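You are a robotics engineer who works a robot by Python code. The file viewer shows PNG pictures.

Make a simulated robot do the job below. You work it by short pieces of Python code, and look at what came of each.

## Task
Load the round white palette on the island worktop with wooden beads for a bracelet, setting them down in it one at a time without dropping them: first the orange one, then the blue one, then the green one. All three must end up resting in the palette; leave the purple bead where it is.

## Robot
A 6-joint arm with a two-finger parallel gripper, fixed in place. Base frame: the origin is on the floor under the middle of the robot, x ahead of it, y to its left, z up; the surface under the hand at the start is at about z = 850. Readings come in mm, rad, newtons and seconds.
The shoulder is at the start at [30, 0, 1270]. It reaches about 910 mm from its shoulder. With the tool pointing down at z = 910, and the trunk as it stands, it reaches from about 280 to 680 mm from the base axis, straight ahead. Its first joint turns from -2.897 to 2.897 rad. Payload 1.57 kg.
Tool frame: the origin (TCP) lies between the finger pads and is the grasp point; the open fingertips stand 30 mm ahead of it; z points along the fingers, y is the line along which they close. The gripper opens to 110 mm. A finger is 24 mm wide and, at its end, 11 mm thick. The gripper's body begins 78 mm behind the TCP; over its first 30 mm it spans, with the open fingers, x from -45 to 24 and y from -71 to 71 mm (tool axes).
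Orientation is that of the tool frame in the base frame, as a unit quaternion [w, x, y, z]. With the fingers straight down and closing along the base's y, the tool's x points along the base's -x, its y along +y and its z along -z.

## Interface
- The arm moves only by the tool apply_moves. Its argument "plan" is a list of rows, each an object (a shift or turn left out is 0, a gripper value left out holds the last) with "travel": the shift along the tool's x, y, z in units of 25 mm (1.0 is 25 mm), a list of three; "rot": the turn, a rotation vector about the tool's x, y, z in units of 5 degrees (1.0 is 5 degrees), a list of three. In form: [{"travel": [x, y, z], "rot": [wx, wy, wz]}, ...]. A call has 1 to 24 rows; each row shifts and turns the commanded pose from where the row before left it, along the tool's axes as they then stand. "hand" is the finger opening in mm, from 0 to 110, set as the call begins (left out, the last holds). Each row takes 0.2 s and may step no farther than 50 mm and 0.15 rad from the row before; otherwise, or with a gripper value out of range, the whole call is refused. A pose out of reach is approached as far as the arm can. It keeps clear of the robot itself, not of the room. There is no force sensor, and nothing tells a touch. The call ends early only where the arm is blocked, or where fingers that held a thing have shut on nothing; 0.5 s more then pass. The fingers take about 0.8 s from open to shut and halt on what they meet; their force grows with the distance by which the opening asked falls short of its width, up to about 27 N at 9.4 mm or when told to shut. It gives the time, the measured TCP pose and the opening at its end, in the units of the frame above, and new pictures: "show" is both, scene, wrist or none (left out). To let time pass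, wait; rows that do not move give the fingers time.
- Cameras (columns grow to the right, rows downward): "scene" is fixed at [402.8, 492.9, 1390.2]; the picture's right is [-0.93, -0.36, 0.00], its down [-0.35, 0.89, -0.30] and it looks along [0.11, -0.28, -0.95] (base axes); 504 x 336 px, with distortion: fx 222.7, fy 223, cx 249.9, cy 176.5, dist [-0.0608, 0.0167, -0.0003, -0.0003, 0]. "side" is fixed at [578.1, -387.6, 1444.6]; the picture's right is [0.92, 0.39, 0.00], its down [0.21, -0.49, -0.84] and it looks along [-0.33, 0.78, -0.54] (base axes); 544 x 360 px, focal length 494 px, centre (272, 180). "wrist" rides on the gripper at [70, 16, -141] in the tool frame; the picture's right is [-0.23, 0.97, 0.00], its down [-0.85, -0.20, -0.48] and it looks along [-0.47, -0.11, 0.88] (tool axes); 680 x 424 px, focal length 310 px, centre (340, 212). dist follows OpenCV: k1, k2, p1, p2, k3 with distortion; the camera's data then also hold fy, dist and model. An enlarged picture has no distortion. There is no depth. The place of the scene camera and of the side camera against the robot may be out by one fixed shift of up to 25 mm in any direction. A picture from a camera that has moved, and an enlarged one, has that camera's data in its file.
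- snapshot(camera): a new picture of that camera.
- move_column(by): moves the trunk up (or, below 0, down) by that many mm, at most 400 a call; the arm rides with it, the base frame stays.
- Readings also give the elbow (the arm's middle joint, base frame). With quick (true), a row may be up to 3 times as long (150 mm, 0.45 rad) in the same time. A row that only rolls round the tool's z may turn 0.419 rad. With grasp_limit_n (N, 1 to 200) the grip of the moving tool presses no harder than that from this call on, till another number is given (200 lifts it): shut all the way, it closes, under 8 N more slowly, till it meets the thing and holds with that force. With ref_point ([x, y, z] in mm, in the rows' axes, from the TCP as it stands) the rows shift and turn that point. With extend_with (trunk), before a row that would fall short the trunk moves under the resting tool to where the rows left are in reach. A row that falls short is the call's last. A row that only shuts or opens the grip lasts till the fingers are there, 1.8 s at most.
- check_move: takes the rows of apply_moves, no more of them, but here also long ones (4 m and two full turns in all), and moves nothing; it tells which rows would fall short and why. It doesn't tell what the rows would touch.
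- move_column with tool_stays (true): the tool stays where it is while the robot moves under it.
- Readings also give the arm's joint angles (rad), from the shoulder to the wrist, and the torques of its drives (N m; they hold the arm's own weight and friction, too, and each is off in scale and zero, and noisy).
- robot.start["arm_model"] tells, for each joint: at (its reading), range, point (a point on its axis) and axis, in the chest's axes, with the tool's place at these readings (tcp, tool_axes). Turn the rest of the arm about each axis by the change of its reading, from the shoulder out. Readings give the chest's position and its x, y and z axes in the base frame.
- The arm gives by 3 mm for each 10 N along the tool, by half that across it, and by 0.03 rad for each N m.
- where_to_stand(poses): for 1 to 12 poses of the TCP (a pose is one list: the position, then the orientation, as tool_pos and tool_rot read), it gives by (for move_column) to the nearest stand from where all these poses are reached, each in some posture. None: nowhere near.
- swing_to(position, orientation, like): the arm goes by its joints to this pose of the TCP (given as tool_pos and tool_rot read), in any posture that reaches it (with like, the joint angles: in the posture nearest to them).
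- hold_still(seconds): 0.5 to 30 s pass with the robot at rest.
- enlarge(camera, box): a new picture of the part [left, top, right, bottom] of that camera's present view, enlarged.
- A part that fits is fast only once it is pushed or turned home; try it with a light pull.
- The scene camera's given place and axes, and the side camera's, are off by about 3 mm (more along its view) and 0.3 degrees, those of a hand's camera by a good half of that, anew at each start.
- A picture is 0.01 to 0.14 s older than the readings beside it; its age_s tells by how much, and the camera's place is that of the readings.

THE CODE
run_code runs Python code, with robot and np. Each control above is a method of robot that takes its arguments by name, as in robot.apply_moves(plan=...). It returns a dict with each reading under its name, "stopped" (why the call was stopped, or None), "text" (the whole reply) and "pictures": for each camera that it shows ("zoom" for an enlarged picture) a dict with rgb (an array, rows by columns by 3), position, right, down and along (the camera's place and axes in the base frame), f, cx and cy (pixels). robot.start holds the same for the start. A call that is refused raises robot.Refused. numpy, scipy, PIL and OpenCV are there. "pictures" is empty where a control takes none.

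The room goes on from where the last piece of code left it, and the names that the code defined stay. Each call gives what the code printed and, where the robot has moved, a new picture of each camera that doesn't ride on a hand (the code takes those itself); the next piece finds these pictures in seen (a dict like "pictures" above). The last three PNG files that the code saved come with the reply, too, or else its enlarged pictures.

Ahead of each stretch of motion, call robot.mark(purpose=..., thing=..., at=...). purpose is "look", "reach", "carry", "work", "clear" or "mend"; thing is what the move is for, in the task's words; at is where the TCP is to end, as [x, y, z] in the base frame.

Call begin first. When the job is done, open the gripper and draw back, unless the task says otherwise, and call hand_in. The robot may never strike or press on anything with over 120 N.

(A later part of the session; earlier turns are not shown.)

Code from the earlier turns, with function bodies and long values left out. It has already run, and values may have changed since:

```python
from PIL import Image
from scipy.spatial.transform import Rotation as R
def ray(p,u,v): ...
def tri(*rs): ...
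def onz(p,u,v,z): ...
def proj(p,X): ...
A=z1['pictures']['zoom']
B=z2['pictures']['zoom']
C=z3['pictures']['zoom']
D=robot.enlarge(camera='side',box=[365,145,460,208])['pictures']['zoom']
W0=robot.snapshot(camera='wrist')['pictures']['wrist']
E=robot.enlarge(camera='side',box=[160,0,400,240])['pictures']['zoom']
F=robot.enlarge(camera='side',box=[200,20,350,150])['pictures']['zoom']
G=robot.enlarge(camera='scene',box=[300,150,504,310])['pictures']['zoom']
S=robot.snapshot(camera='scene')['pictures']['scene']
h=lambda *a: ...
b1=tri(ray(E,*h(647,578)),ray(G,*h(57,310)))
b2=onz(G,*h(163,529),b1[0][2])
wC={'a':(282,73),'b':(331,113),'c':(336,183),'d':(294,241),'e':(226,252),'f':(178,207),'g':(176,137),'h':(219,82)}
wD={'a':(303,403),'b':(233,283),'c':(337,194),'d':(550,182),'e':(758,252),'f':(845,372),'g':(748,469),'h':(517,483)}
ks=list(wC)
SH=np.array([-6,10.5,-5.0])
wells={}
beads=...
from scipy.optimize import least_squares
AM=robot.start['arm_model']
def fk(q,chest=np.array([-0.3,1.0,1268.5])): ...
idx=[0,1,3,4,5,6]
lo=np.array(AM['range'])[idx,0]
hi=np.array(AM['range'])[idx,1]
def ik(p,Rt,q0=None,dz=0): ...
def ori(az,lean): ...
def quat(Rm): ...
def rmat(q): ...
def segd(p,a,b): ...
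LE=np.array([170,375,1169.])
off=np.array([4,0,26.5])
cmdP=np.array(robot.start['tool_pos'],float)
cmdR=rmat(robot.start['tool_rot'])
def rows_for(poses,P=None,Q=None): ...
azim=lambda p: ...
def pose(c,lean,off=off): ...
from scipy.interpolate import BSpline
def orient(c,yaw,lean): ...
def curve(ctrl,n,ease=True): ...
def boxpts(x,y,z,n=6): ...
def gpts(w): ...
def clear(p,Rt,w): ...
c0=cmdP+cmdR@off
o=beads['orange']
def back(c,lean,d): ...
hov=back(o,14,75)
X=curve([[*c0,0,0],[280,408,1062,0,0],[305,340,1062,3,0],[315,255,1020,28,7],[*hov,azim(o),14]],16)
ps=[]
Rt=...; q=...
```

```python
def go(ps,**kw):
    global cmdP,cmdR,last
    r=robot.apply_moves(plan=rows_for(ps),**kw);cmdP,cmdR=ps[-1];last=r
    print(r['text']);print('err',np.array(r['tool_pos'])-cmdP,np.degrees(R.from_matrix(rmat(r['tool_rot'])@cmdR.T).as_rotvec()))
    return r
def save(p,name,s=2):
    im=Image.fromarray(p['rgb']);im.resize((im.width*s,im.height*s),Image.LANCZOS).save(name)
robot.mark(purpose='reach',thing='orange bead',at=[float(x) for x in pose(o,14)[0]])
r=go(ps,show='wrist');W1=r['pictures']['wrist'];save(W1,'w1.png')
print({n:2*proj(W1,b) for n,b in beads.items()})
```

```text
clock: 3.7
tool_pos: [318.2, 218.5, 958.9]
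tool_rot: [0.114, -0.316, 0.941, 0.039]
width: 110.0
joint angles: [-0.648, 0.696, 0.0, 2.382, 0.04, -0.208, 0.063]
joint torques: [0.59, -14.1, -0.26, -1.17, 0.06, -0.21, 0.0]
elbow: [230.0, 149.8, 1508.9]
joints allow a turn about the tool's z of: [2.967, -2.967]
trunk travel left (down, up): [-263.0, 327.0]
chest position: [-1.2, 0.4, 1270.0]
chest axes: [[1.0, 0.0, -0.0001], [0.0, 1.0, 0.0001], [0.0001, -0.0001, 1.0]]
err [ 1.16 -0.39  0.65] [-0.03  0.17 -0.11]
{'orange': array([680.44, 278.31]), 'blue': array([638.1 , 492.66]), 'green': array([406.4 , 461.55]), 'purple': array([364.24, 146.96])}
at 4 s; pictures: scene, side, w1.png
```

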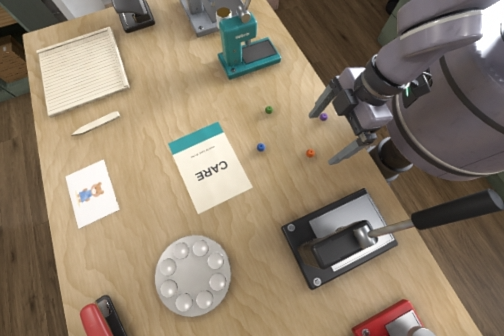

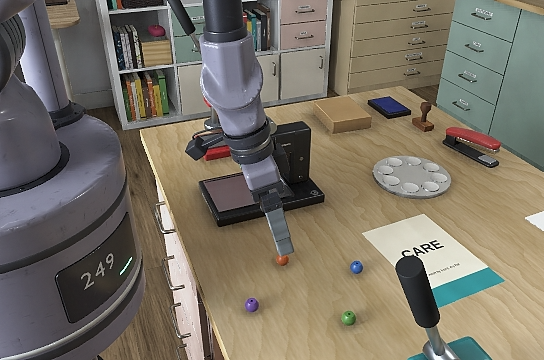

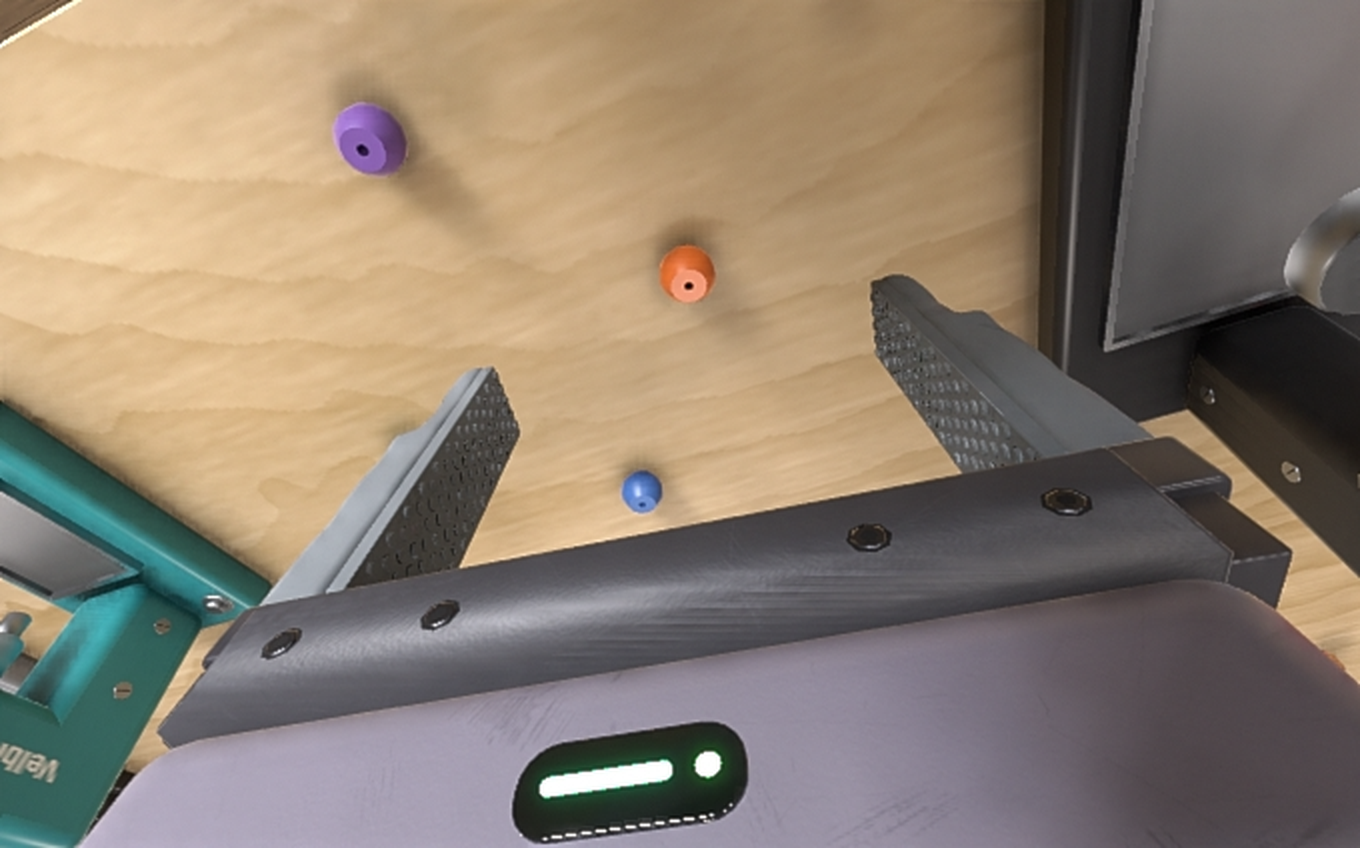

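```python
def tool(): return np.array(last['tool_pos'],float),rmat(last['tool_rot'])
def zoom(cam,box,name):
    p=robot.enlarge(camera=cam,box=box)['pictures']['zoom'];save(p,name);return p
def tips(P,sh=np.zeros(3),w=None):
    p,Rt=tool();w=last['width'] if w is None else w
    for y in (w/2,w/2+11,-w/2,-w/2-11):
        print('  y',y,[(x,2*proj(P,p+Rt@[x,y,30]-sh)) for x in (12,-12)])
T1=tool()
Zs1=zoom('scene',[290,95,380,175],'a.png');tips(Zs1,SH);print(2*proj(Zs1,o-SH))
Zd1=zoom('side',[235,205,335,272],'b.png');tips(Zd1,SH);print(2*proj(Zd1,o-SH))
Zw1=zoom('wrist',[225,90,465,240],'c.png');tips(Zw1);print(2*proj(Zw1,o))
```

```text
y 55.0 [(12, array([517.6 , 539.73])), (-12, array([445.33, 553.61]))]
  y 66.0 [(12, array([533.36, 575.91])), (-12, array([460.85, 590.44]))]
  y -55.0 [(12, array([370.71, 202.39])), (-12, array([300.84, 210.59]))]
  y -66.0 [(12, array([357.01, 170.92])), (-12, array([287.38, 178.63]))]
[298.37 487.73]
  y 55.0 [(12, array([303.25,  76.51])), (-12, array([442.03,  27.72]))]
  y 66.0 [(12, array([288.18,  38.03])), (-12, array([425.57, -10.19]))]
  y -55.0 [(12, array([473.14, 510.44])), (-12, array([627.62, 455.08]))]
  y -66.0 [(12, array([492.32, 559.43])), (-12, array([648.57, 503.32]))]
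[529.23 585.44]
  y 55.0 [(12, array([1166.05,  280.25])), (-12, array([1186.71,  499.46]))]
  y 66.0 [(12, array([1278.4,  255.2])), (-12, array([1292.38,  477.37]))]
  y -55.0 [(12, array([123.06, 512.86])), (-12, array([201.44, 705.45]))]
  y -66.0 [(12, array([ 26.18, 534.47])), (-12, array([109.53, 724.66]))]
[653.04 277.98]
at 4 s; pictures: a.png, b.png, c.png
```

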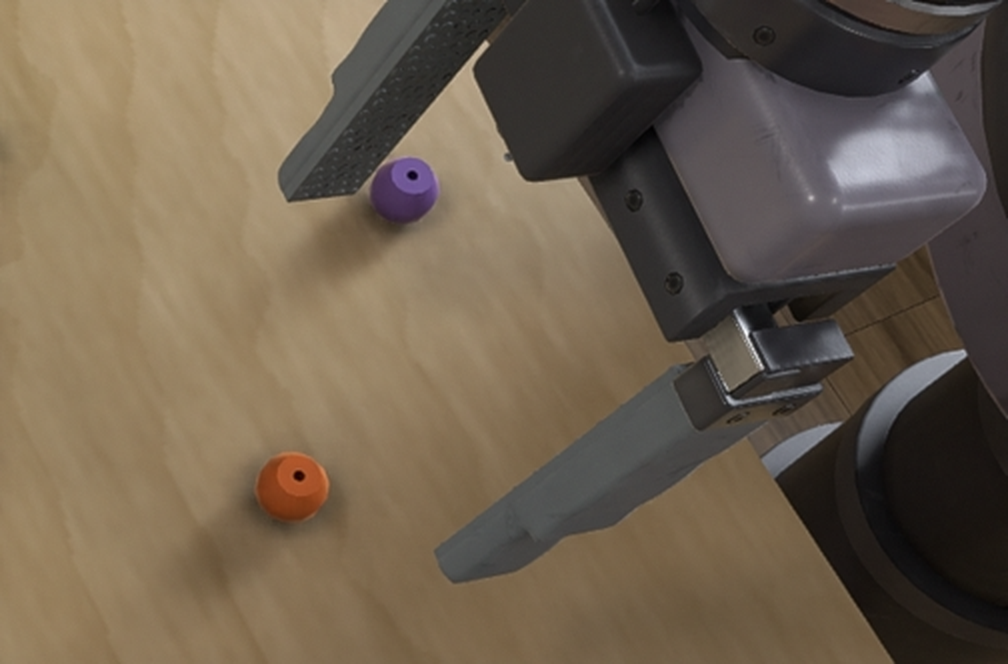

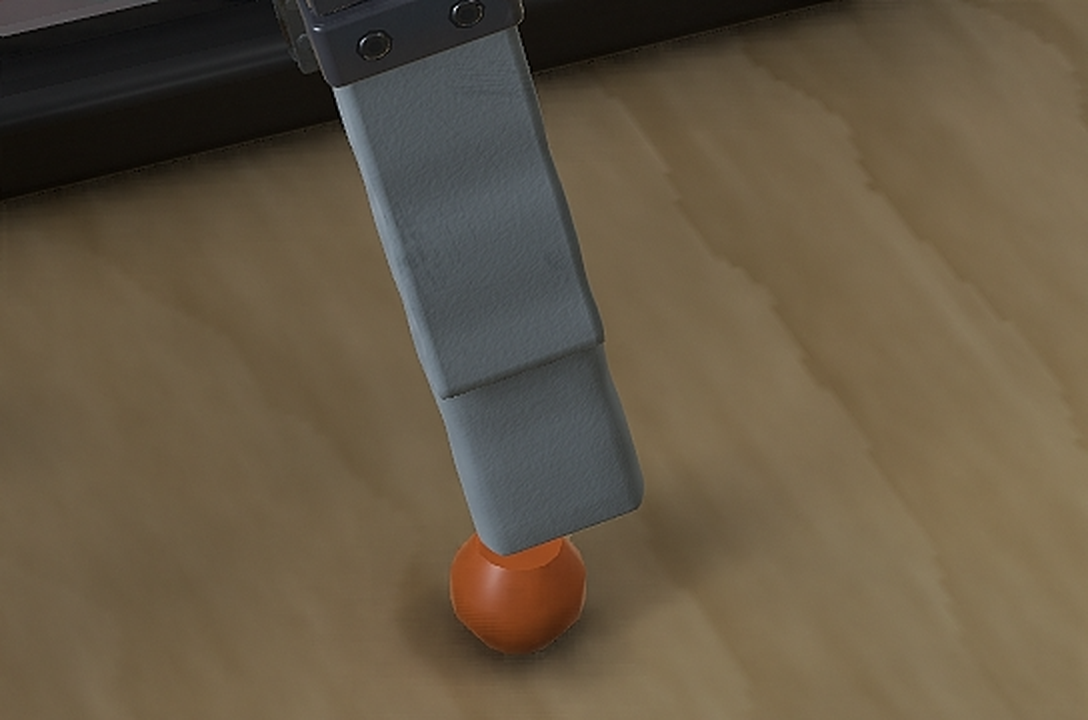

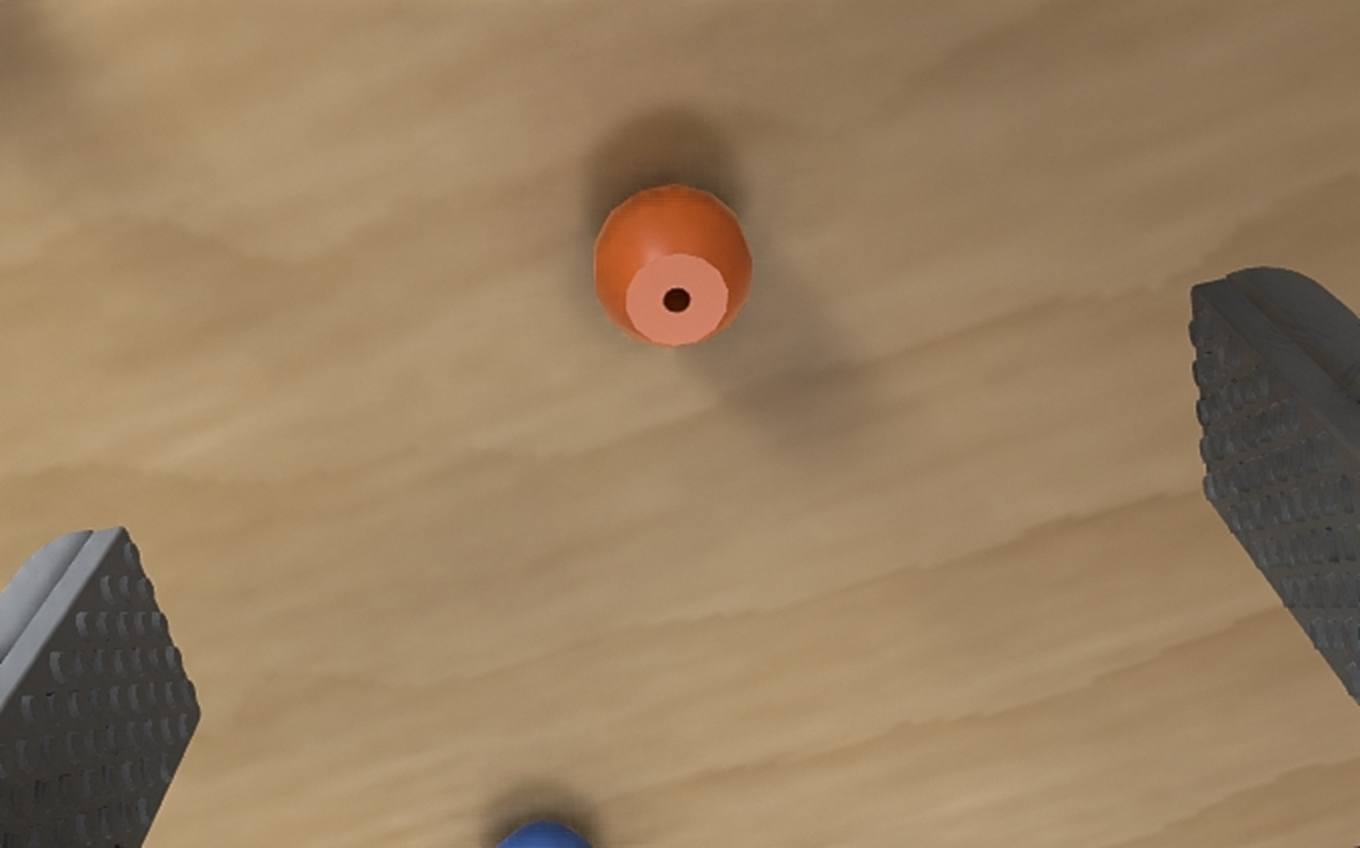

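```python
T0=(np.array(robot.start['tool_pos'],float),rmat(robot.start['tool_rot']))
poses={0:(*T0,110),1:(*T1,110)}
obs=[]  # cam, picture, pose id, point, uv(2x), sigma(2x px)
def ob(cam,P,pid,pt,uv,s): obs.append((cam,P,pid,pt,np.array(uv,float),s))
for n,a,b in [('orange',(315,257.5),(191,73)),('blue',(110,234),(459.5,102)),('green',(144,78),(431.5,284.5)),('purple',(372,106),(80,237))]:
    ob('scene',A,0,n,2*np.array(a),1.5);ob('side',B,0,n,2*np.array(b),1.5)
for i,k in enumerate(ks):
    ob('scene',C,0,k,2*np.array(wC[k]),2.5);ob('side',D,0,k,wD[ks[i-1]],3)
ob('side',E,0,'bolt1',(647,578),1.5);ob('scene',G,0,'bolt1',(57,310),1.5);ob('wrist',W0,0,'bolt1',(745,383),2)
ob('scene',G,0,'bolt2',(163,529),1.5);ob('wrist',W0,0,'bolt2',(877,202),2)
ob('side',F,0,(1,1),(535,417),2);ob('side',F,0,(-1,1),(592,425),2)
ob('scene',G,0,(-1,1),(342,462),2);ob('scene',G,0,(-1,-1),(407,172),2);ob('scene',G,0,(1,-1),(465,194),2)
for pt,uv in [((1,1),(1193,287)),((-1,1),(1211,500)),((1,-1),(122,527)),((-1,-1),(199,714))]: ob('wrist',Zw1,1,pt,uv,4)
for pt,uv in [((-1,-1),(289,202)),((1,-1),(354,195)),((-1,1),(435,551))]: ob('scene',Zs1,1,pt,uv,2)
ob('side',Zd1,1,(0,-2),(571,532),4);ob('side',F,0,(0,-2),(418,558),2)
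ob('wrist',Zw1,1,'orange',(677,299.5),2);ob('wrist',W1,1,'purple',(362.5,150),1);ob('wrist',W1,1,'blue',(643,504.5),1)
ob('scene',Zs1,1,'orange',(299,476),1.5);ob('scene',Zs1,1,'purple',(412,175),1.5)
init={n:b+[0,0,9] for n,b in beads.items()};init.update(wells);init['bolt1']=b1[0]+SH;init['bolt2']=b2+SH
def fixcam(cam,P,par,T=None,dp=None):
    P=dict(P);e=par[cam]
    if cam=='wrist':
        p,Rt=T[:2];dR=R.from_rotvec(Rt@e[3:]).as_matrix();pos=P['position']+Rt@e[:3]
        if dp is not None:
            d2=R.from_rotvec(dp[3:]).as_matrix();pos=p+dp[:3]+d2@(pos-p);dR=d2@dR
    else: dR=R.from_rotvec(e[3:]).as_matrix();pos=P['position']+e[:3]+par['sh']
    P['position']=pos
    for k in ('right','down','along'):P[k]=dR@P[k]
    return P
def bundle(verbose=True):
    names=list(init);pids=list(poses)
    def unpack(x):
        par={'sh':x[:3],'scene':x[3:9],'side':x[9:15],'wrist':x[15:21],'fin':x[21:24]};i=24
        par['dp']={p:x[i+6*j:i+6*j+6] for j,p in enumerate(pids)};i+=6*len(pids)
        par['pts']={n:x[i+3*j:i+3*j+3] for j,n in enumerate(names)};return par
    def f(x):
        par=unpack(x);r=[]
        for cam,P,pid,pt,uv,s in obs:
            p,Rt,w=poses[pid];dp=par['dp'][pid]
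            if isinstance(pt,str):X=par['pts'][pt]
            else:
                a,d,t=par['fin'];X=p+dp[:3]+R.from_rotvec(dp[3:]).as_matrix()@Rt@[pt[0]*(11.3+a),np.sign(pt[1])*(w/2+(0.8+d if abs(pt[1])==1 else 11+t)),30]
            r+=list((2*proj(fixcam(cam,P,par,poses[pid],dp),X)-uv)/s)
        r+=list(par['sh']/15)+list(par['fin']/.7)
        for c,k in (('scene',1),('side',1),('wrist',.6)): r+=list(par[c][:3]/(2*k))+list(par[c][3:]/(.004*k))
        for dp in par['dp'].values(): r+=list(dp[:3]/.5)+list(dp[3:]/.002)
        zs=np.array([par['pts'][n][2] for n in beads]);r+=list((zs-zs.mean())/.15)
        zs=np.array([par['pts'][n][2] for n in wells]);r+=list((zs-zs.mean())/.1)
        return np.array(r)
    x0=np.r_[SH,np.zeros(21+6*len(pids)),np.concatenate([init[n] for n in names])]
    s=least_squares(f,x0,x_scale='jac');par=unpack(s.x);sd=unpack(np.sqrt(np.diag(np.linalg.inv(s.jac.T@s.jac))))
    if verbose:
        print('cost',2*s.cost,len(s.fun)-len(s.x),'max',np.abs(s.fun).max(),np.abs(s.fun).argmax()//2)
        for k in ('sh','fin'):print(k,par[k])
        for k in ('scene','side','wrist'):print(k,par[k][:3],np.degrees(par[k][3:]))
        for n in names:print(n,par['pts'][n],sd['pts'][n])
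    return par
par=bundle()
Zb=zoom('side',[338,255,374,279],'b.png')
Zc=zoom('side',[355,200,515,315],'c.png');Zc2=zoom('scene',[160,115,260,220],'a.png')
```

```text
cost 14.206948053024519 66 max 0.9904014261490056 58
sh [-7.71 10.21 -5.  ]
fin [0.17 0.34 0.23]
scene [-0.93 -0.07  0.3 ] [ 0.08  0.04 -0.17]
side [ 0.79  0.25 -0.39] [-0.   -0.03 -0.1 ]
wrist [ 0.36 -0.92  1.19] [0.03 0.04 0.05]
orange [331.53 232.2  866.69] [0.51 0.52 0.66]
blue [456.15 263.25 866.69] [0.68 0.64 0.67]
green [474.51 148.24 866.7 ] [0.74 0.75 0.68]
purple [327.36 114.43 866.73] [0.58 0.65 0.67]
a [497.26 545.89 860.94] [0.96 1.2  1.09]
b [454.7  557.82 860.94] [0.91 1.19 1.09]
c [433.11 597.05 860.93] [0.92 1.26 1.09]
d [445.03 639.47 860.93] [0.98 1.37 1.09]
e [483.95 661.5  860.93] [1.05 1.45 1.09]
f [526.51 649.2  860.94] [1.11 1.44 1.09]
g [548.21 610.42 860.93] [1.11 1.37 1.09]
h [536.16 567.56 860.94] [1.05 1.27 1.09]
bolt1 [321.55 430.42 872.39] [0.78 0.87 1.31]
bolt2 [232.75 519.25 870.51] [0.95 0.98 2.76]
at 4 s; pictures: b.png, c.png, a.png
```

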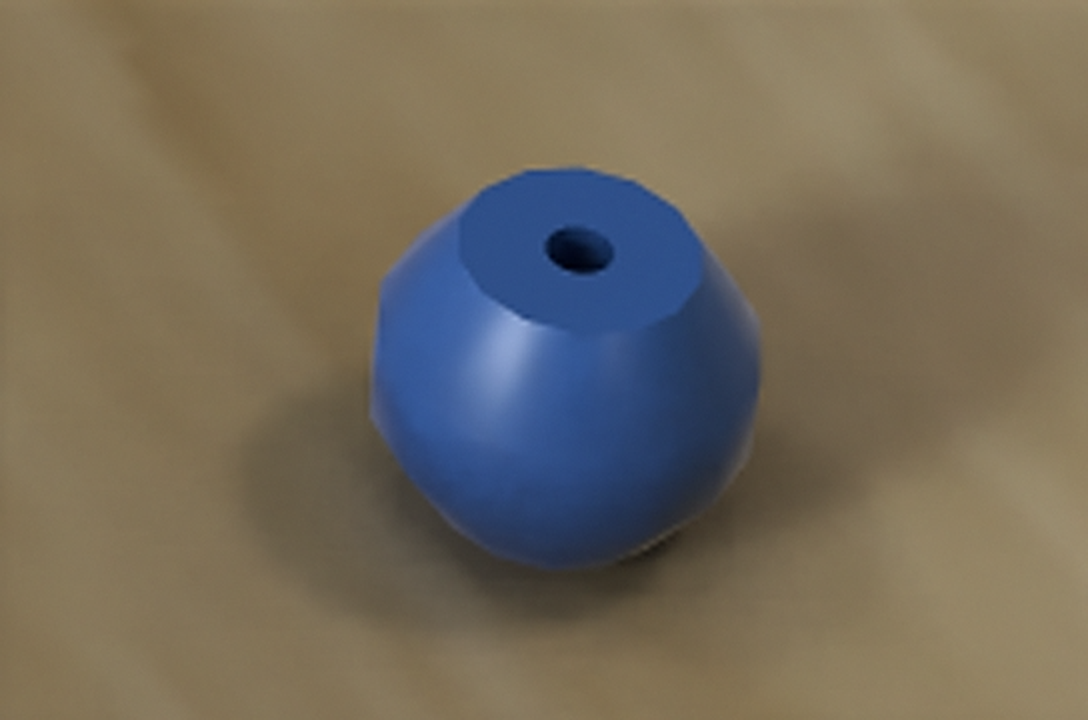

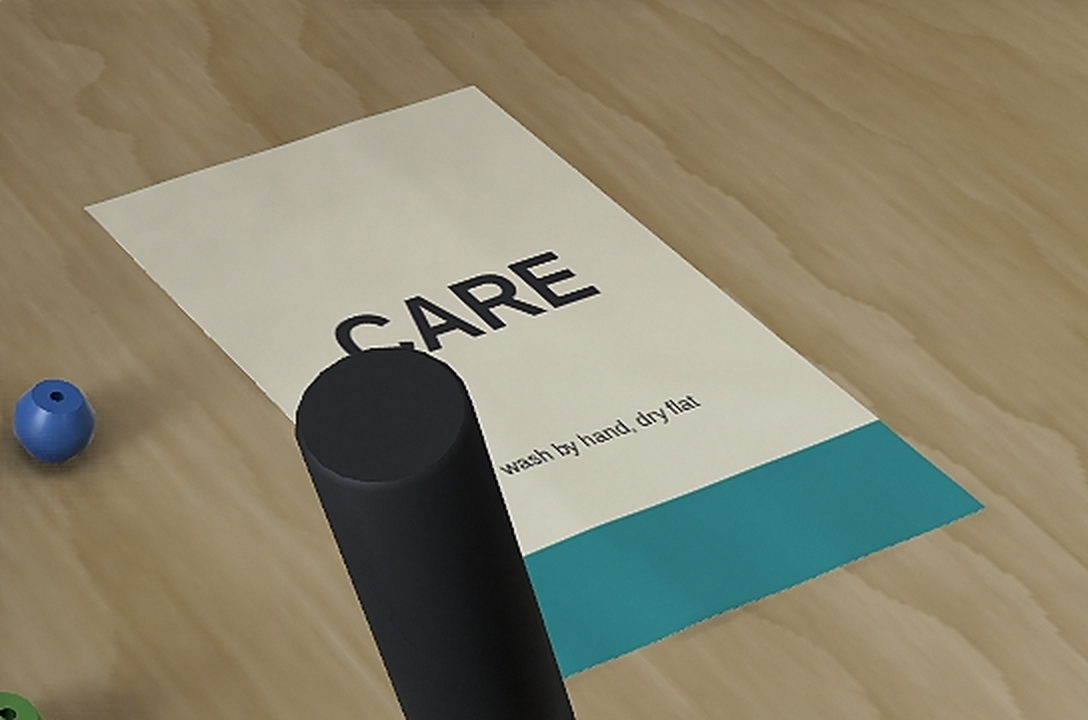

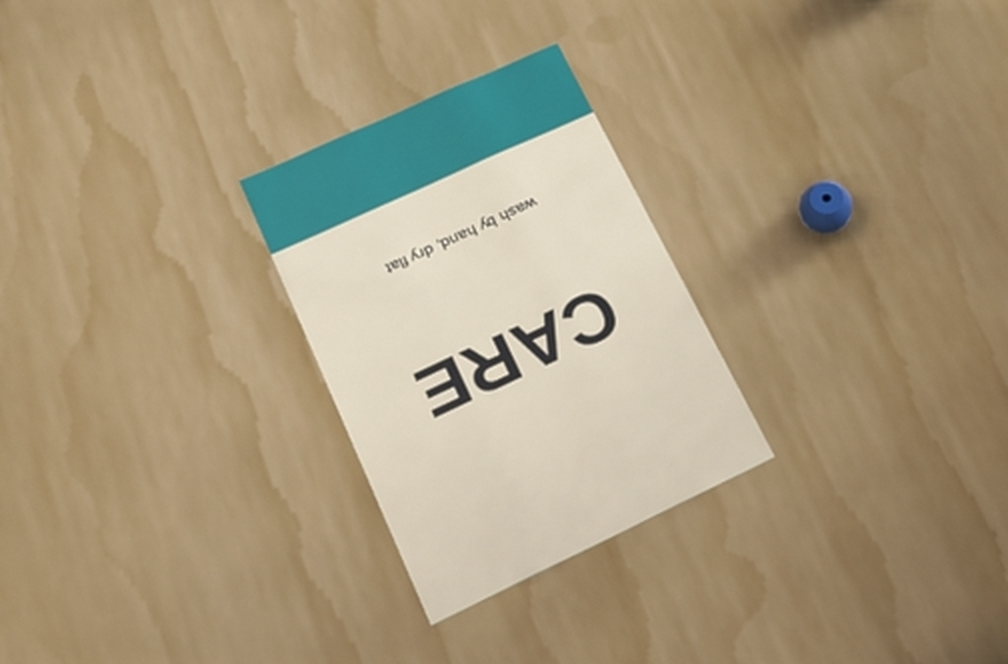

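```python
for n,a,b in [('c1',(775,457),(84,208)),('c2',(431,625),(474,85.5)),('c3',(240,181),(985,507))]:
    ob('scene',Zc2,0,n,a,1.5);ob('side',Zc,0,n,b,1.5);init[n]=tri(ray(Zc2,*h(*a)),ray(Zc,*h(*b)))[0]+SH
par=bundle()
Zp=zoom('side',[368,160,422,196],'b.png');Zp2=zoom('scene',[185,232,240,292],'a.png')
print('teal lever',[onz(fixcam('side',Zc,par),*h(382,412),z) for z in (1100,1150,1200)], onz(fixcam('scene',S,par),737/3,52/3,1000))
```

```text
cost 14.388187187195788 69 max 0.9926841096615393 64
sh [-7.73 10.24 -5.07]
fin [0.17 0.34 0.23]
scene [-0.95 -0.08  0.37] [ 0.08  0.04 -0.17]
side [ 0.81  0.26 -0.46] [ 0.   -0.02 -0.11]
wrist [ 0.36 -0.92  1.19] [0.03 0.04 0.05]
orange [331.53 232.19 866.71] [0.51 0.52 0.66]
blue [456.13 263.23 866.71] [0.68 0.63 0.67]
green [474.49 148.23 866.72] [0.73 0.74 0.68]
purple [327.36 114.43 866.75] [0.58 0.65 0.67]
a [497.23 545.87 860.95] [0.96 1.2  1.09]
b [454.68 557.8  860.95] [0.91 1.19 1.09]
c [433.09 597.03 860.94] [0.92 1.26 1.09]
d [445.02 639.45 860.94] [0.97 1.37 1.09]
e [483.93 661.49 860.94] [1.05 1.44 1.09]
f [526.48 649.18 860.94] [1.1  1.44 1.09]
g [548.18 610.4  860.94] [1.11 1.36 1.09]
h [536.13 567.54 860.95] [1.04 1.27 1.09]
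bolt1 [321.55 430.42 872.4 ] [0.78 0.87 1.31]
bolt2 [232.75 519.25 870.49] [0.95 0.98 2.76]
c1 [438.44 368.45 848.84] [0.73 0.79 0.94]
c2 [537.74 478.39 849.08] [0.95 1.   1.09]
c3 [693.24 337.46 849.44] [1.2  1.07 1.1 ]
teal lever [array([ 551.95,   18.97, 1100.  ]), array([ 554.79,  -39.44, 1150.  ]), array([ 557.62,  -97.85, 1200.  ])] [ 594.04   14.48 1000.  ]
at 4 s; pictures: b.png, a.png
```

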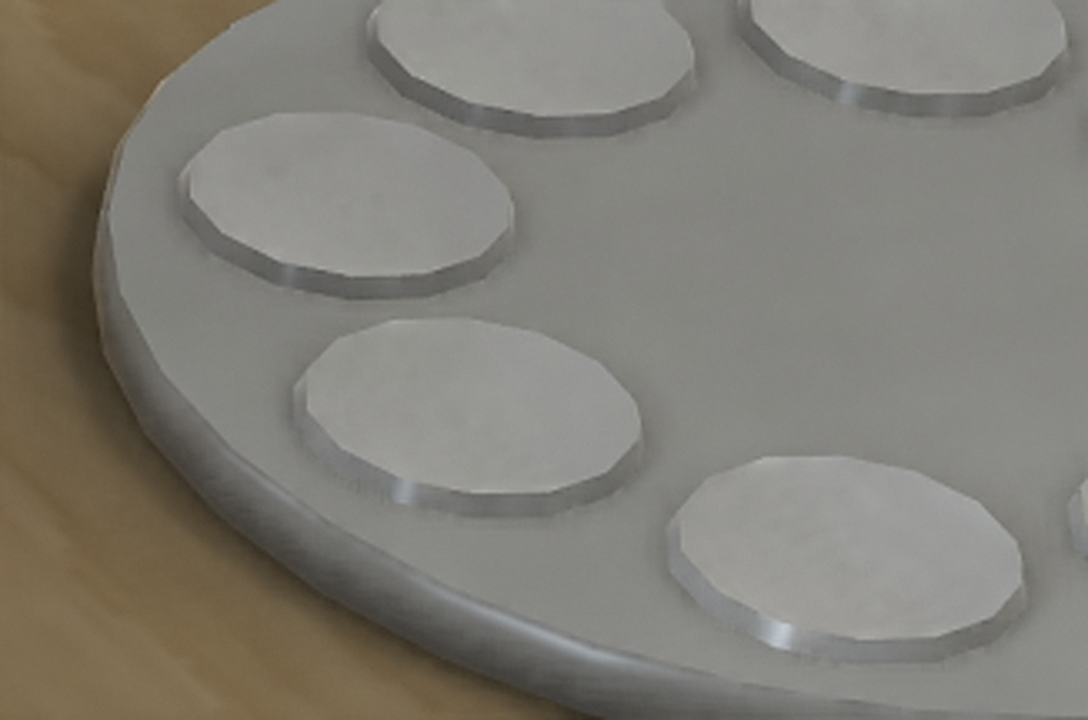

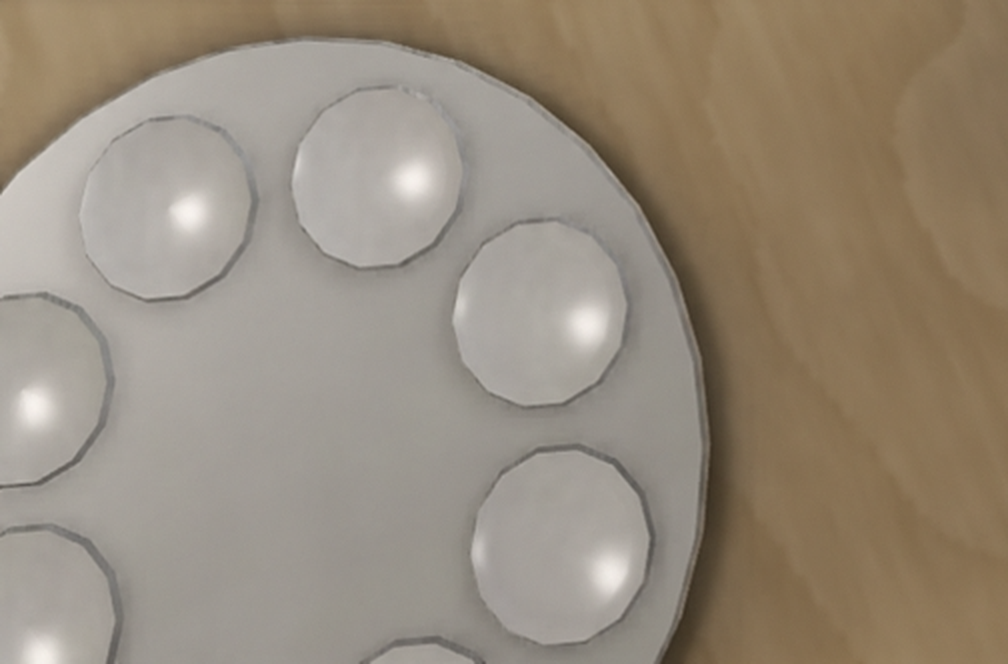

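```python
off=np.array([4,0,26.0])
def rebase():
    global cmdP,cmdR
    cmdP,cmdR=tool()
def path(ctrl,n,ease=True):
    # ctrl: [x,y,z,lean] of the bead point; the present pose's small deviation is faded out
    c0=cmdP+cmdR@off;a=np.radians(azim(c0));z=cmdR[:,2];l0=np.degrees(np.arctan2(z[0]*np.cos(a)+z[1]*np.sin(a),-z[2]))
    dv=R.from_matrix(cmdR@ori(azim(c0),l0).T).as_rotvec();out=[]
    for i,x in enumerate(curve([[*c0,l0]]+ctrl,n,ease)):
        Rt=R.from_rotvec(dv*(1-(i+1)/n)).as_matrix()@ori(azim(x[:3]),x[3]);out.append((x[:3]-Rt@off,Rt))
    return out
bc={n:par['pts'][n]-[0,0,8.6] for n in beads}
rebase()
ps=path([[*bc['orange'],14]],8)
print(robot.check_move(plan=rows_for(ps))['text'])
r=go(ps,hand=38,show='wrist');T2=tool()
print('bead in tool',T2[1].T@(bc['orange']-T2[0]))
Zs2=zoom('scene',[280,125,360,180],'a.png');tips(fixcam('scene',Zs2,par))
Zd2=zoom('side',[240,225,330,285],'b.png');tips(fixcam('side',Zd2,par))
Zw2=zoom('wrist',[270,130,414,220],'c.png');tips(fixcam('wrist',Zw2,par,T2));print(2*proj(fixcam('wrist',Zw2,par,T2),par['pts']['orange']))
```

```text
every row is in reach
clock: 5.7
tool_pos: [330.7, 229.9, 884.5]
tool_rot: [0.116, -0.321, 0.939, 0.04]
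width: 37.8
joint angles: [-0.653, 0.955, 0.0, 2.246, 0.086, -0.354, 0.089]
joint torques: [0.48, -14.97, -0.01, -0.45, -0.06, -0.16, 0.03]
elbow: [268.1, 183.8, 1436.8]
joints allow a turn about the tool's z of: [2.967, -2.967]
trunk travel left (down, up): [-263.0, 327.0]
chest position: [-1.2, 0.5, 1270.0]
chest axes: [[1.0, 0.0, -0.0001], [0.0, 1.0, 0.0], [0.0001, 0.0, 1.0]]
err [ 1.08 -0.83  0.2 ] [ 0.09 -0.05  0.23]
bead in tool [ 4.43  1.29 26.1 ]
  y 18.9 [(12, array([431.38, 418.09])), (-12, array([337.4 , 436.74]))]
  y 29.9 [(12, array([450.29, 463.57])), (-12, array([356.03, 482.95]))]
  y -18.9 [(12, array([367.97, 265.56])), (-12, array([274.94, 281.86]))]
  y -29.9 [(12, array([349.96, 222.25])), (-12, array([257.21, 237.89]))]
  y 18.9 [(12, array([439.35, 367.08])), (-12, array([590.77, 310.78]))]
  y 29.9 [(12, array([420.24, 319.71])), (-12, array([570.18, 264.07]))]
  y -18.9 [(12, array([508.07, 537.49])), (-12, array([664.83, 478.78]))]
  y -29.9 [(12, array([529.02, 589.42])), (-12, array([687.4 , 529.97]))]
  y 18.9 [(12, array([941.98, 243.8 ])), (-12, array([1010.74,  595.18]))]
  y 29.9 [(12, array([1122.69,  203.39])), (-12, array([1181.06,  559.48]))]
  y -18.9 [(12, array([339.49, 378.54])), (-12, array([441.86, 714.44]))]
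  y -29.9 [(12, array([169.35, 416.59])), (-12, array([280.93, 748.17]))]
[695.07 530.38]
at 6 s; pictures: scene, side, a.png, b.png, c.png
```

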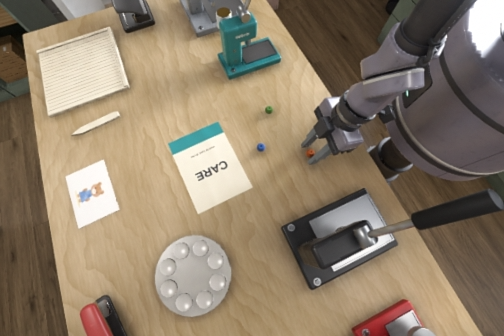

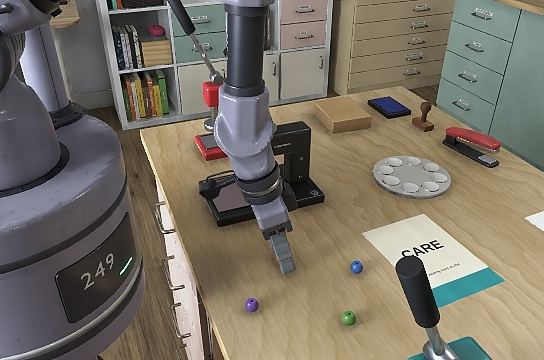

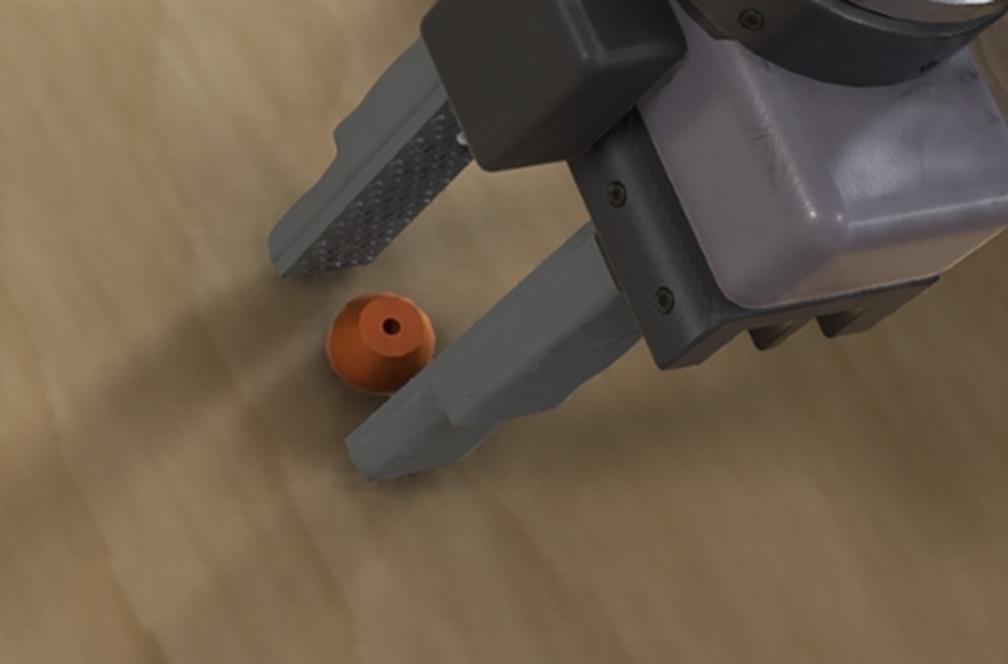

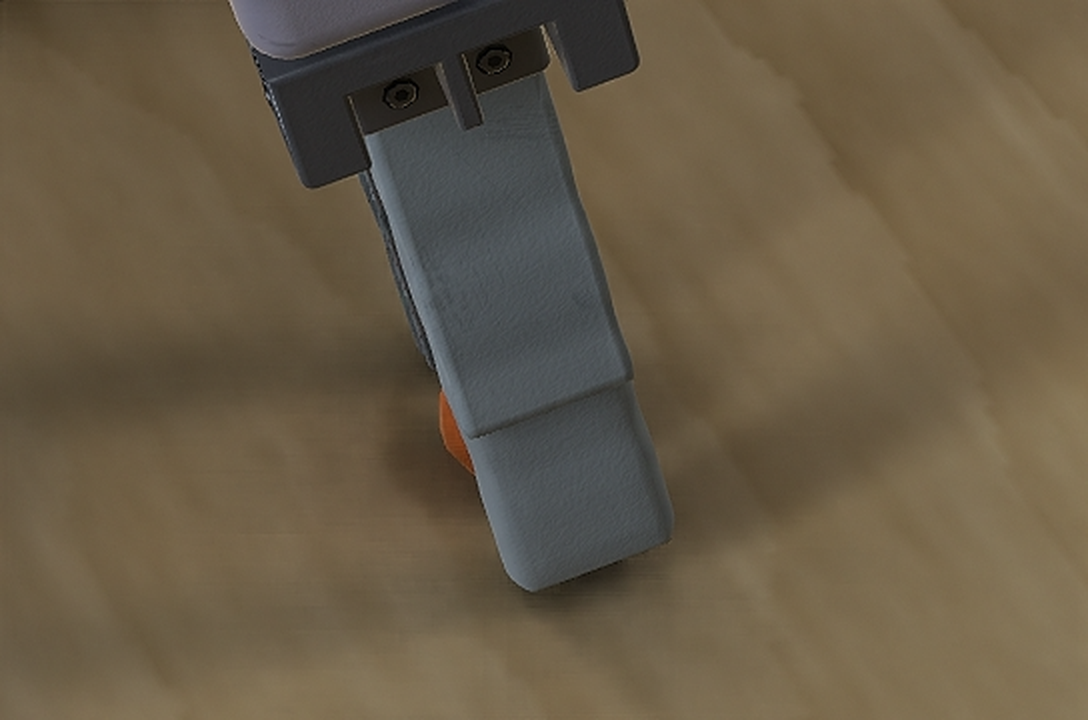

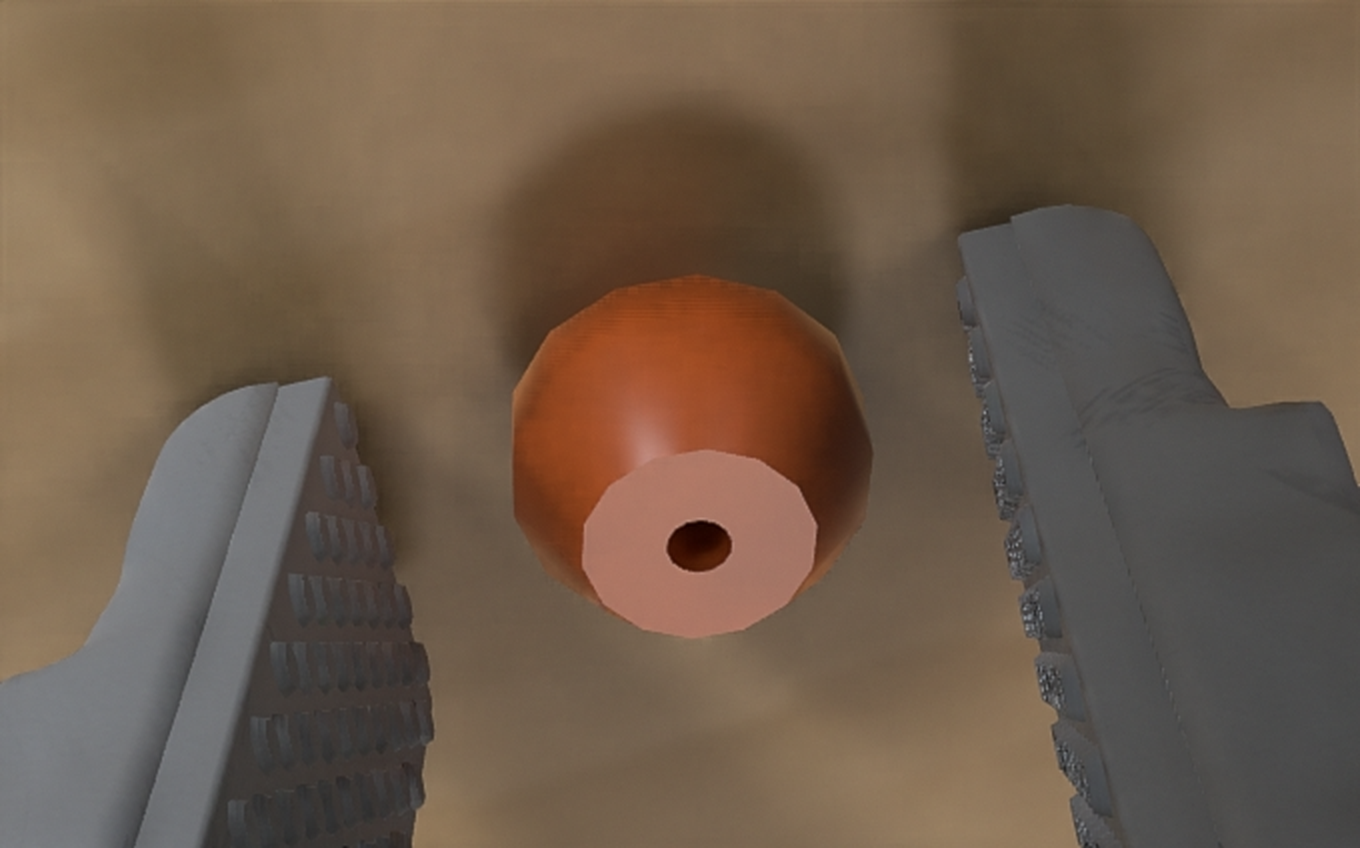

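```python
poses[2]=(*T2,37.8)
ob('wrist',Zw2,2,'orange',(699.5,546),3);ob('wrist',Zw2,2,(1,1),(959,235),4);ob('wrist',Zw2,2,(1,-1),(330,377),4)
ob('scene',Zs2,2,'orange',(391.5,326.5),1.5);ob('scene',Zs2,2,(-1,-1),(281,277),2);ob('scene',Zs2,2,(1,-1),(373,262),2);ob('scene',Zs2,2,(-1,1),(345,440),2)
ob('side',Zd2,2,(0,-2),(602,567),4)
par=bundle()
bc={n:par['pts'][n]-[0,0,8.8] for n in beads}
def truetool(i):
    p,Rt,_=poses[i];dp=par['dp'][i];return p+dp[:3],R.from_rotvec(dp[3:]).as_matrix()@Rt
p,Rt=truetool(2);inb=Rt.T@(bc['orange']-p);print('in tool',inb,par['dp'])
if inb[2]<27.3:
    r=go([(cmdP,cmdR)],hand=0,grasp_limit_n=8,show='wrist');T3=tool()
    Zw3=zoom('wrist',[270,130,414,220],'c.png');Zs3=zoom('scene',[280,125,360,180],'a.png')
```

```text
cost 29.092527435070036 85 max 1.4255938961692038 36
sh [-8.02 10.71 -5.53]
fin [0.39 0.12 0.4 ]
scene [-1.15 -0.42  0.44] [ 0.07 -0.05 -0.14]
side [ 1.    0.61 -0.54] [ 0.04 -0.08 -0.08]
wrist [-0.03 -1.18  1.38] [0.01 0.04 0.04]
orange [332.1  232.5  867.02] [0.38 0.38 0.46]
blue [456.48 263.61 867.03] [0.54 0.53 0.49]
green [474.87 148.74 867.04] [0.59 0.63 0.49]
purple [327.99 114.9  867.04] [0.46 0.52 0.49]
a [497.37 545.88 861.63] [0.86 1.09 0.98]
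b [454.87 557.75 861.62] [0.83 1.08 0.98]
c [433.29 596.9  861.62] [0.85 1.13 0.98]
d [445.18 639.27 861.62] [0.9  1.22 0.98]
e [484.03 661.33 861.62] [0.96 1.28 0.98]
f [526.53 649.11 861.62] [1.   1.28 0.98]
g [548.22 610.41 861.62] [0.99 1.22 0.98]
h [536.21 567.57 861.63] [0.93 1.15 0.98]
bolt1 [321.99 430.52 872.73] [0.73 0.81 1.25]
bolt2 [233.32 519.19 870.65] [0.92 0.92 2.74]
c1 [438.77 368.71 849.3 ] [0.62 0.71 0.83]
c2 [537.89 478.56 849.72] [0.82 0.9  0.99]
c3 [693.29 337.87 850.17] [0.99 0.98 0.98]
in tool [ 3.16  1.14 26.23] {0: array([0.04, 0.03, 0.12, 0.  , 0.  , 0.  ]), 1: array([ 0.49,  0.3 , -0.05, -0.  , -0.  ,  0.  ]), 2: array([-0.52, -0.34, -0.07, -0.  ,  0.  , -0.  ])}
clock: 7.2
tool_pos: [330.8, 230.0, 884.5]
tool_rot: [0.116, -0.321, 0.939, 0.04]
width: 21.2
joint angles: [-0.653, 0.955, 0.0, 2.246, 0.086, -0.354, 0.089]
joint torques: [0.65, -14.5, 0.07, -0.49, -0.08, -0.17, 0.03]
elbow: [268.1, 183.8, 1436.8]
joints allow a turn about the tool's z of: [2.967, -2.967]
trunk travel left (down, up): [-263.0, 327.0]
chest position: [-1.3, 0.5, 1270.0]
chest axes: [[1.0, 0.0, 0.0], [0.0, 1.0, 0.0], [0.0, 0.0, 1.0]]
err [ 1.18 -0.73  0.2 ] [ 0.09 -0.05  0.23]
at 7 s; pictures: scene, side, c.png, a.png
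```

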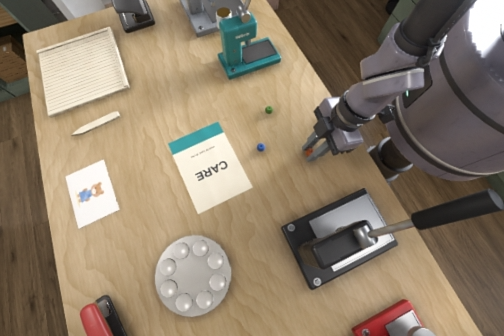

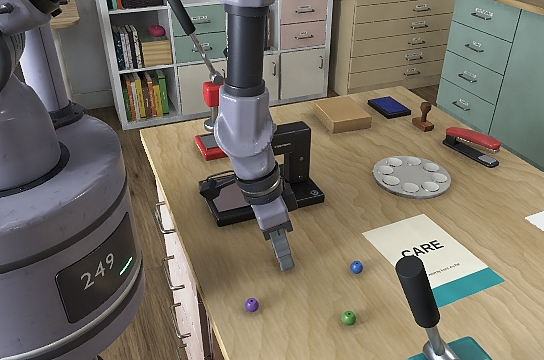

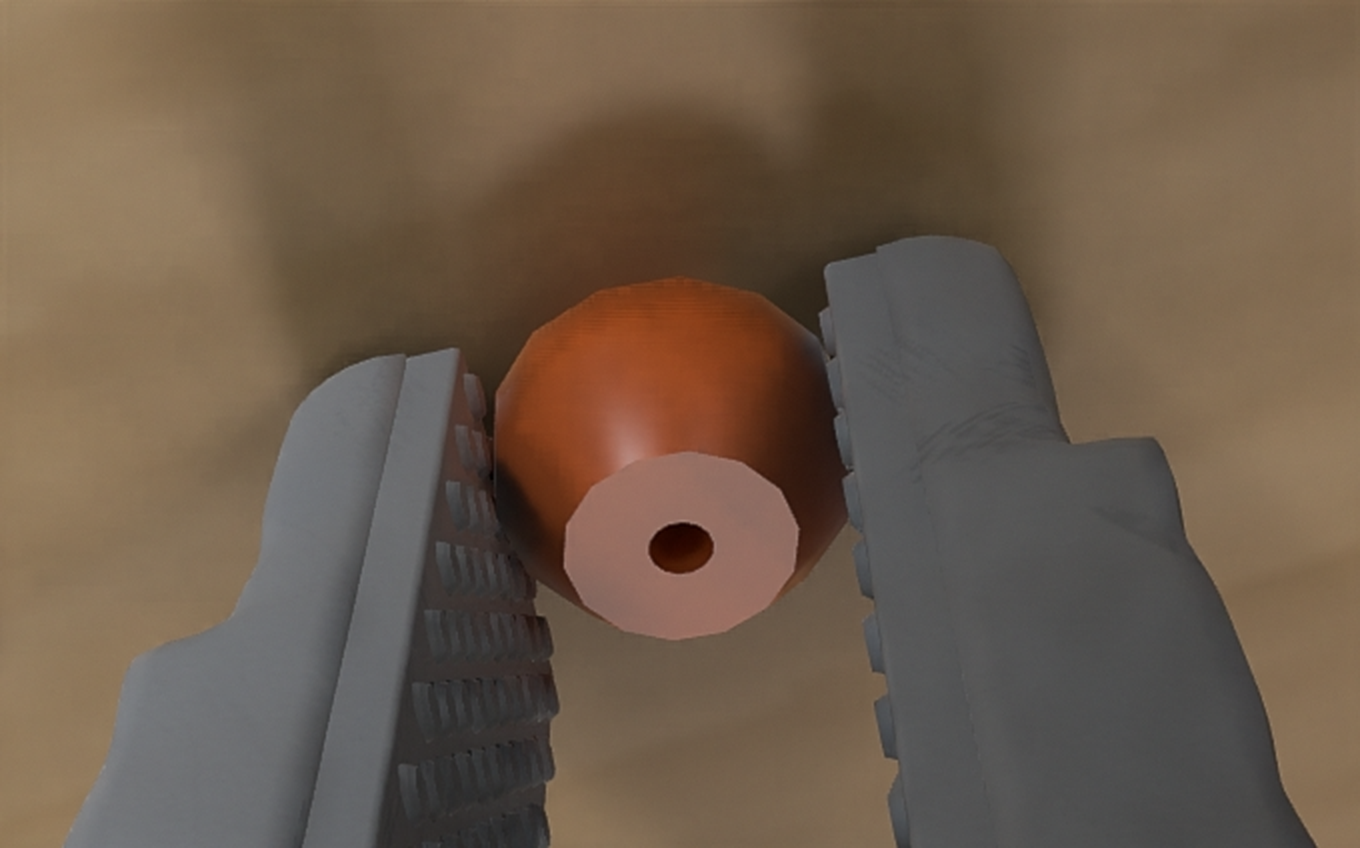

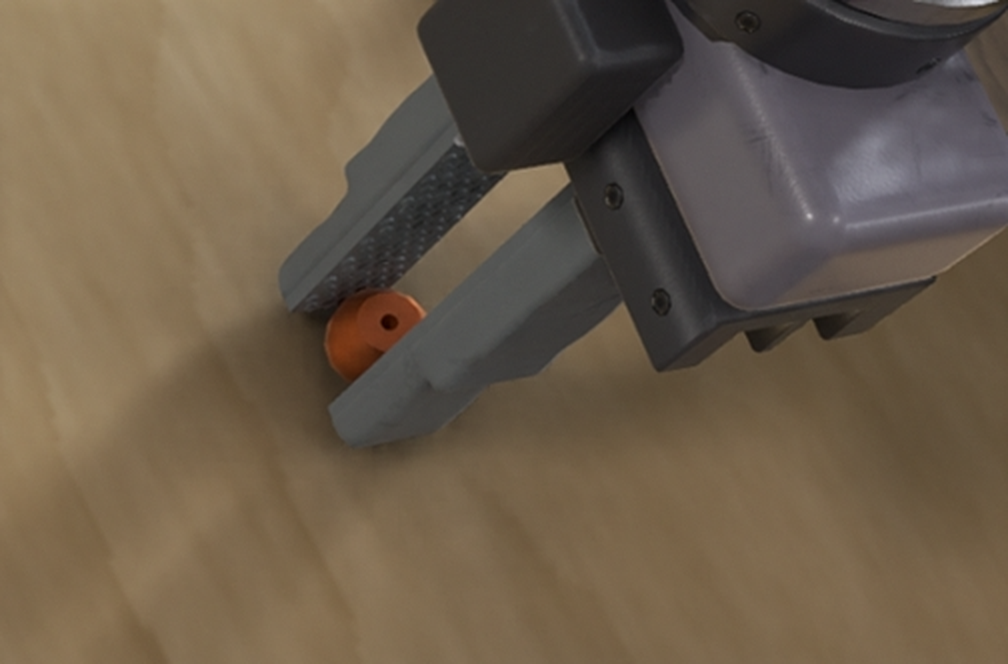

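```python
def gpts(w):
    return np.vstack([boxpts((-12,12),(w/2,w/2+16),(-78,30)),boxpts((-12,12),(-w/2-16,-w/2),(-78,30)),boxpts((-45,24),(-75,75),(-135,-78),9),boxpts((45,115),(-15,55),(-200,-120)),boxpts((-55,55),(-55,55),(-300,-135))])
def show(ps,w,q=None):
    q=last['joint angles'] if q is None else q;m=[]
    for (p,Rt),rw in zip(ps,rows_for(ps)):
        q,e,pts=ik(p,Rt,q);c=clear(p,Rt,w);d=round(min(segd(LE,pts[1],pts[3]),segd(LE,pts[3],pts[4]),segd(LE,pts[4],pts[5])));m.append((*c,d))
        print(p+Rt@off,q,round(e,1),c,d,round(25*np.linalg.norm(rw['travel'])),round(5*np.linalg.norm(rw['rot']),1))
    t=robot.check_move(plan=rows_for(ps))['text'];print(t);return np.min(m,0),t
off=np.array([3.4,0,26.2]);rebase()
wb=par['pts']['b']
ps=path([[334,234,915,14],[440,330,945,14],[470,520,925,14.5],[wb[0],wb[1],884,14.5]],16)
m,t=show(ps,22)
if m[0]>60 and m[1]>45 and m[3]>120 and t.startswith('every'):
    robot.mark(purpose='carry',thing='orange bead',at=[float(x) for x in pose([wb[0],wb[1],868],14.5,off)[0]])
    r=go(ps,show='wrist');T4=tool();W4=r['pictures']['wrist']
    Zw4=zoom('wrist',[270,130,414,220],'c.png');Zw4b=zoom('wrist',[210,100,490,275],'a.png');Zd4=zoom('side',[350,125,458,197],'b.png')
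```

```text
[333.41 232.18 862.81] [-0.65  0.94  0.    2.25  0.08 -0.34  0.08] 0.0 (128, 114, 7) 214 5 0.0
[335.25 234.2  875.37] [-0.65  0.9   0.    2.26  0.07 -0.3   0.08] 0.0 (127, 113, 20) 213 13 0.1
[342.05 241.27 892.7 ] [-0.65  0.84  0.    2.25  0.05 -0.23  0.06] 0.0 (125, 112, 37) 212 20 0.2
[355.59 256.06 909.  ] [-0.66  0.81  0.    2.2   0.01 -0.13  0.04] 0.0 (122, 109, 53) 209 26 0.5
[373.67 277.88 920.71] [-0.68  0.8   0.    2.11 -0.14 -0.01  0.14] 0.0 (117, 105, 65) 207 31 0.8
[393.31 305.02 927.89] [-0.7   0.81  0.    2.   -0.01  0.1  -0.05] 0.0 (110, 101, 72) 209 34 1.0
[412.2  336.22 931.6 ] [-0.72  0.85  0.    1.86 -0.04  0.21 -0.06] 0.0 (108, 93, 76) 212 37 1.3
[428.49 370.36 932.85] [-0.75  0.91  0.    1.72 -0.07  0.31 -0.09] 0.0 (109, 82, 77) 216 38 1.5
[441.42 405.93 932.  ] [-0.78  0.97  0.    1.56 -0.1   0.42 -0.11] 0.0 (98, 68, 76) 219 38 1.7
[451.01 441.18 928.87] [-0.81  1.04  0.    1.4  -0.13  0.52 -0.14] 0.0 (91, 63, 73) 218 37 1.7
[457.31 474.41 923.31] [-0.84  1.12  0.    1.24 -0.16  0.62 -0.16] 0.0 (89, 64, 67) 214 34 1.6
[460.37 503.91 915.35] [-0.86  1.21  0.    1.07 -0.18  0.71 -0.19] 0.0 (91, 47, 60) 204 31 1.5
[460.48 527.92 905.51] [-0.89  1.3   0.    0.91 -0.21  0.79 -0.21] 0.0 (95, 30, 50) 190 26 1.3
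[458.49 544.96 895.26] [-0.9   1.37  0.    0.78 -0.23  0.86 -0.23] 0.0 (97, 20, 39) 170 20 1.0
[456.   554.66 887.16] [-0.91  1.43  0.    0.69 -0.24  0.9  -0.24] 0.0 (97, 19, 31) 156 13 0.6
[454.87 557.75 884.  ] [-0.92  1.45  0.    0.66 -0.24  0.92 -0.24] 0.0 (97, 20, 28) 151 5 0.2
every row is in reach
at 7 s; pictures: scene, side
```

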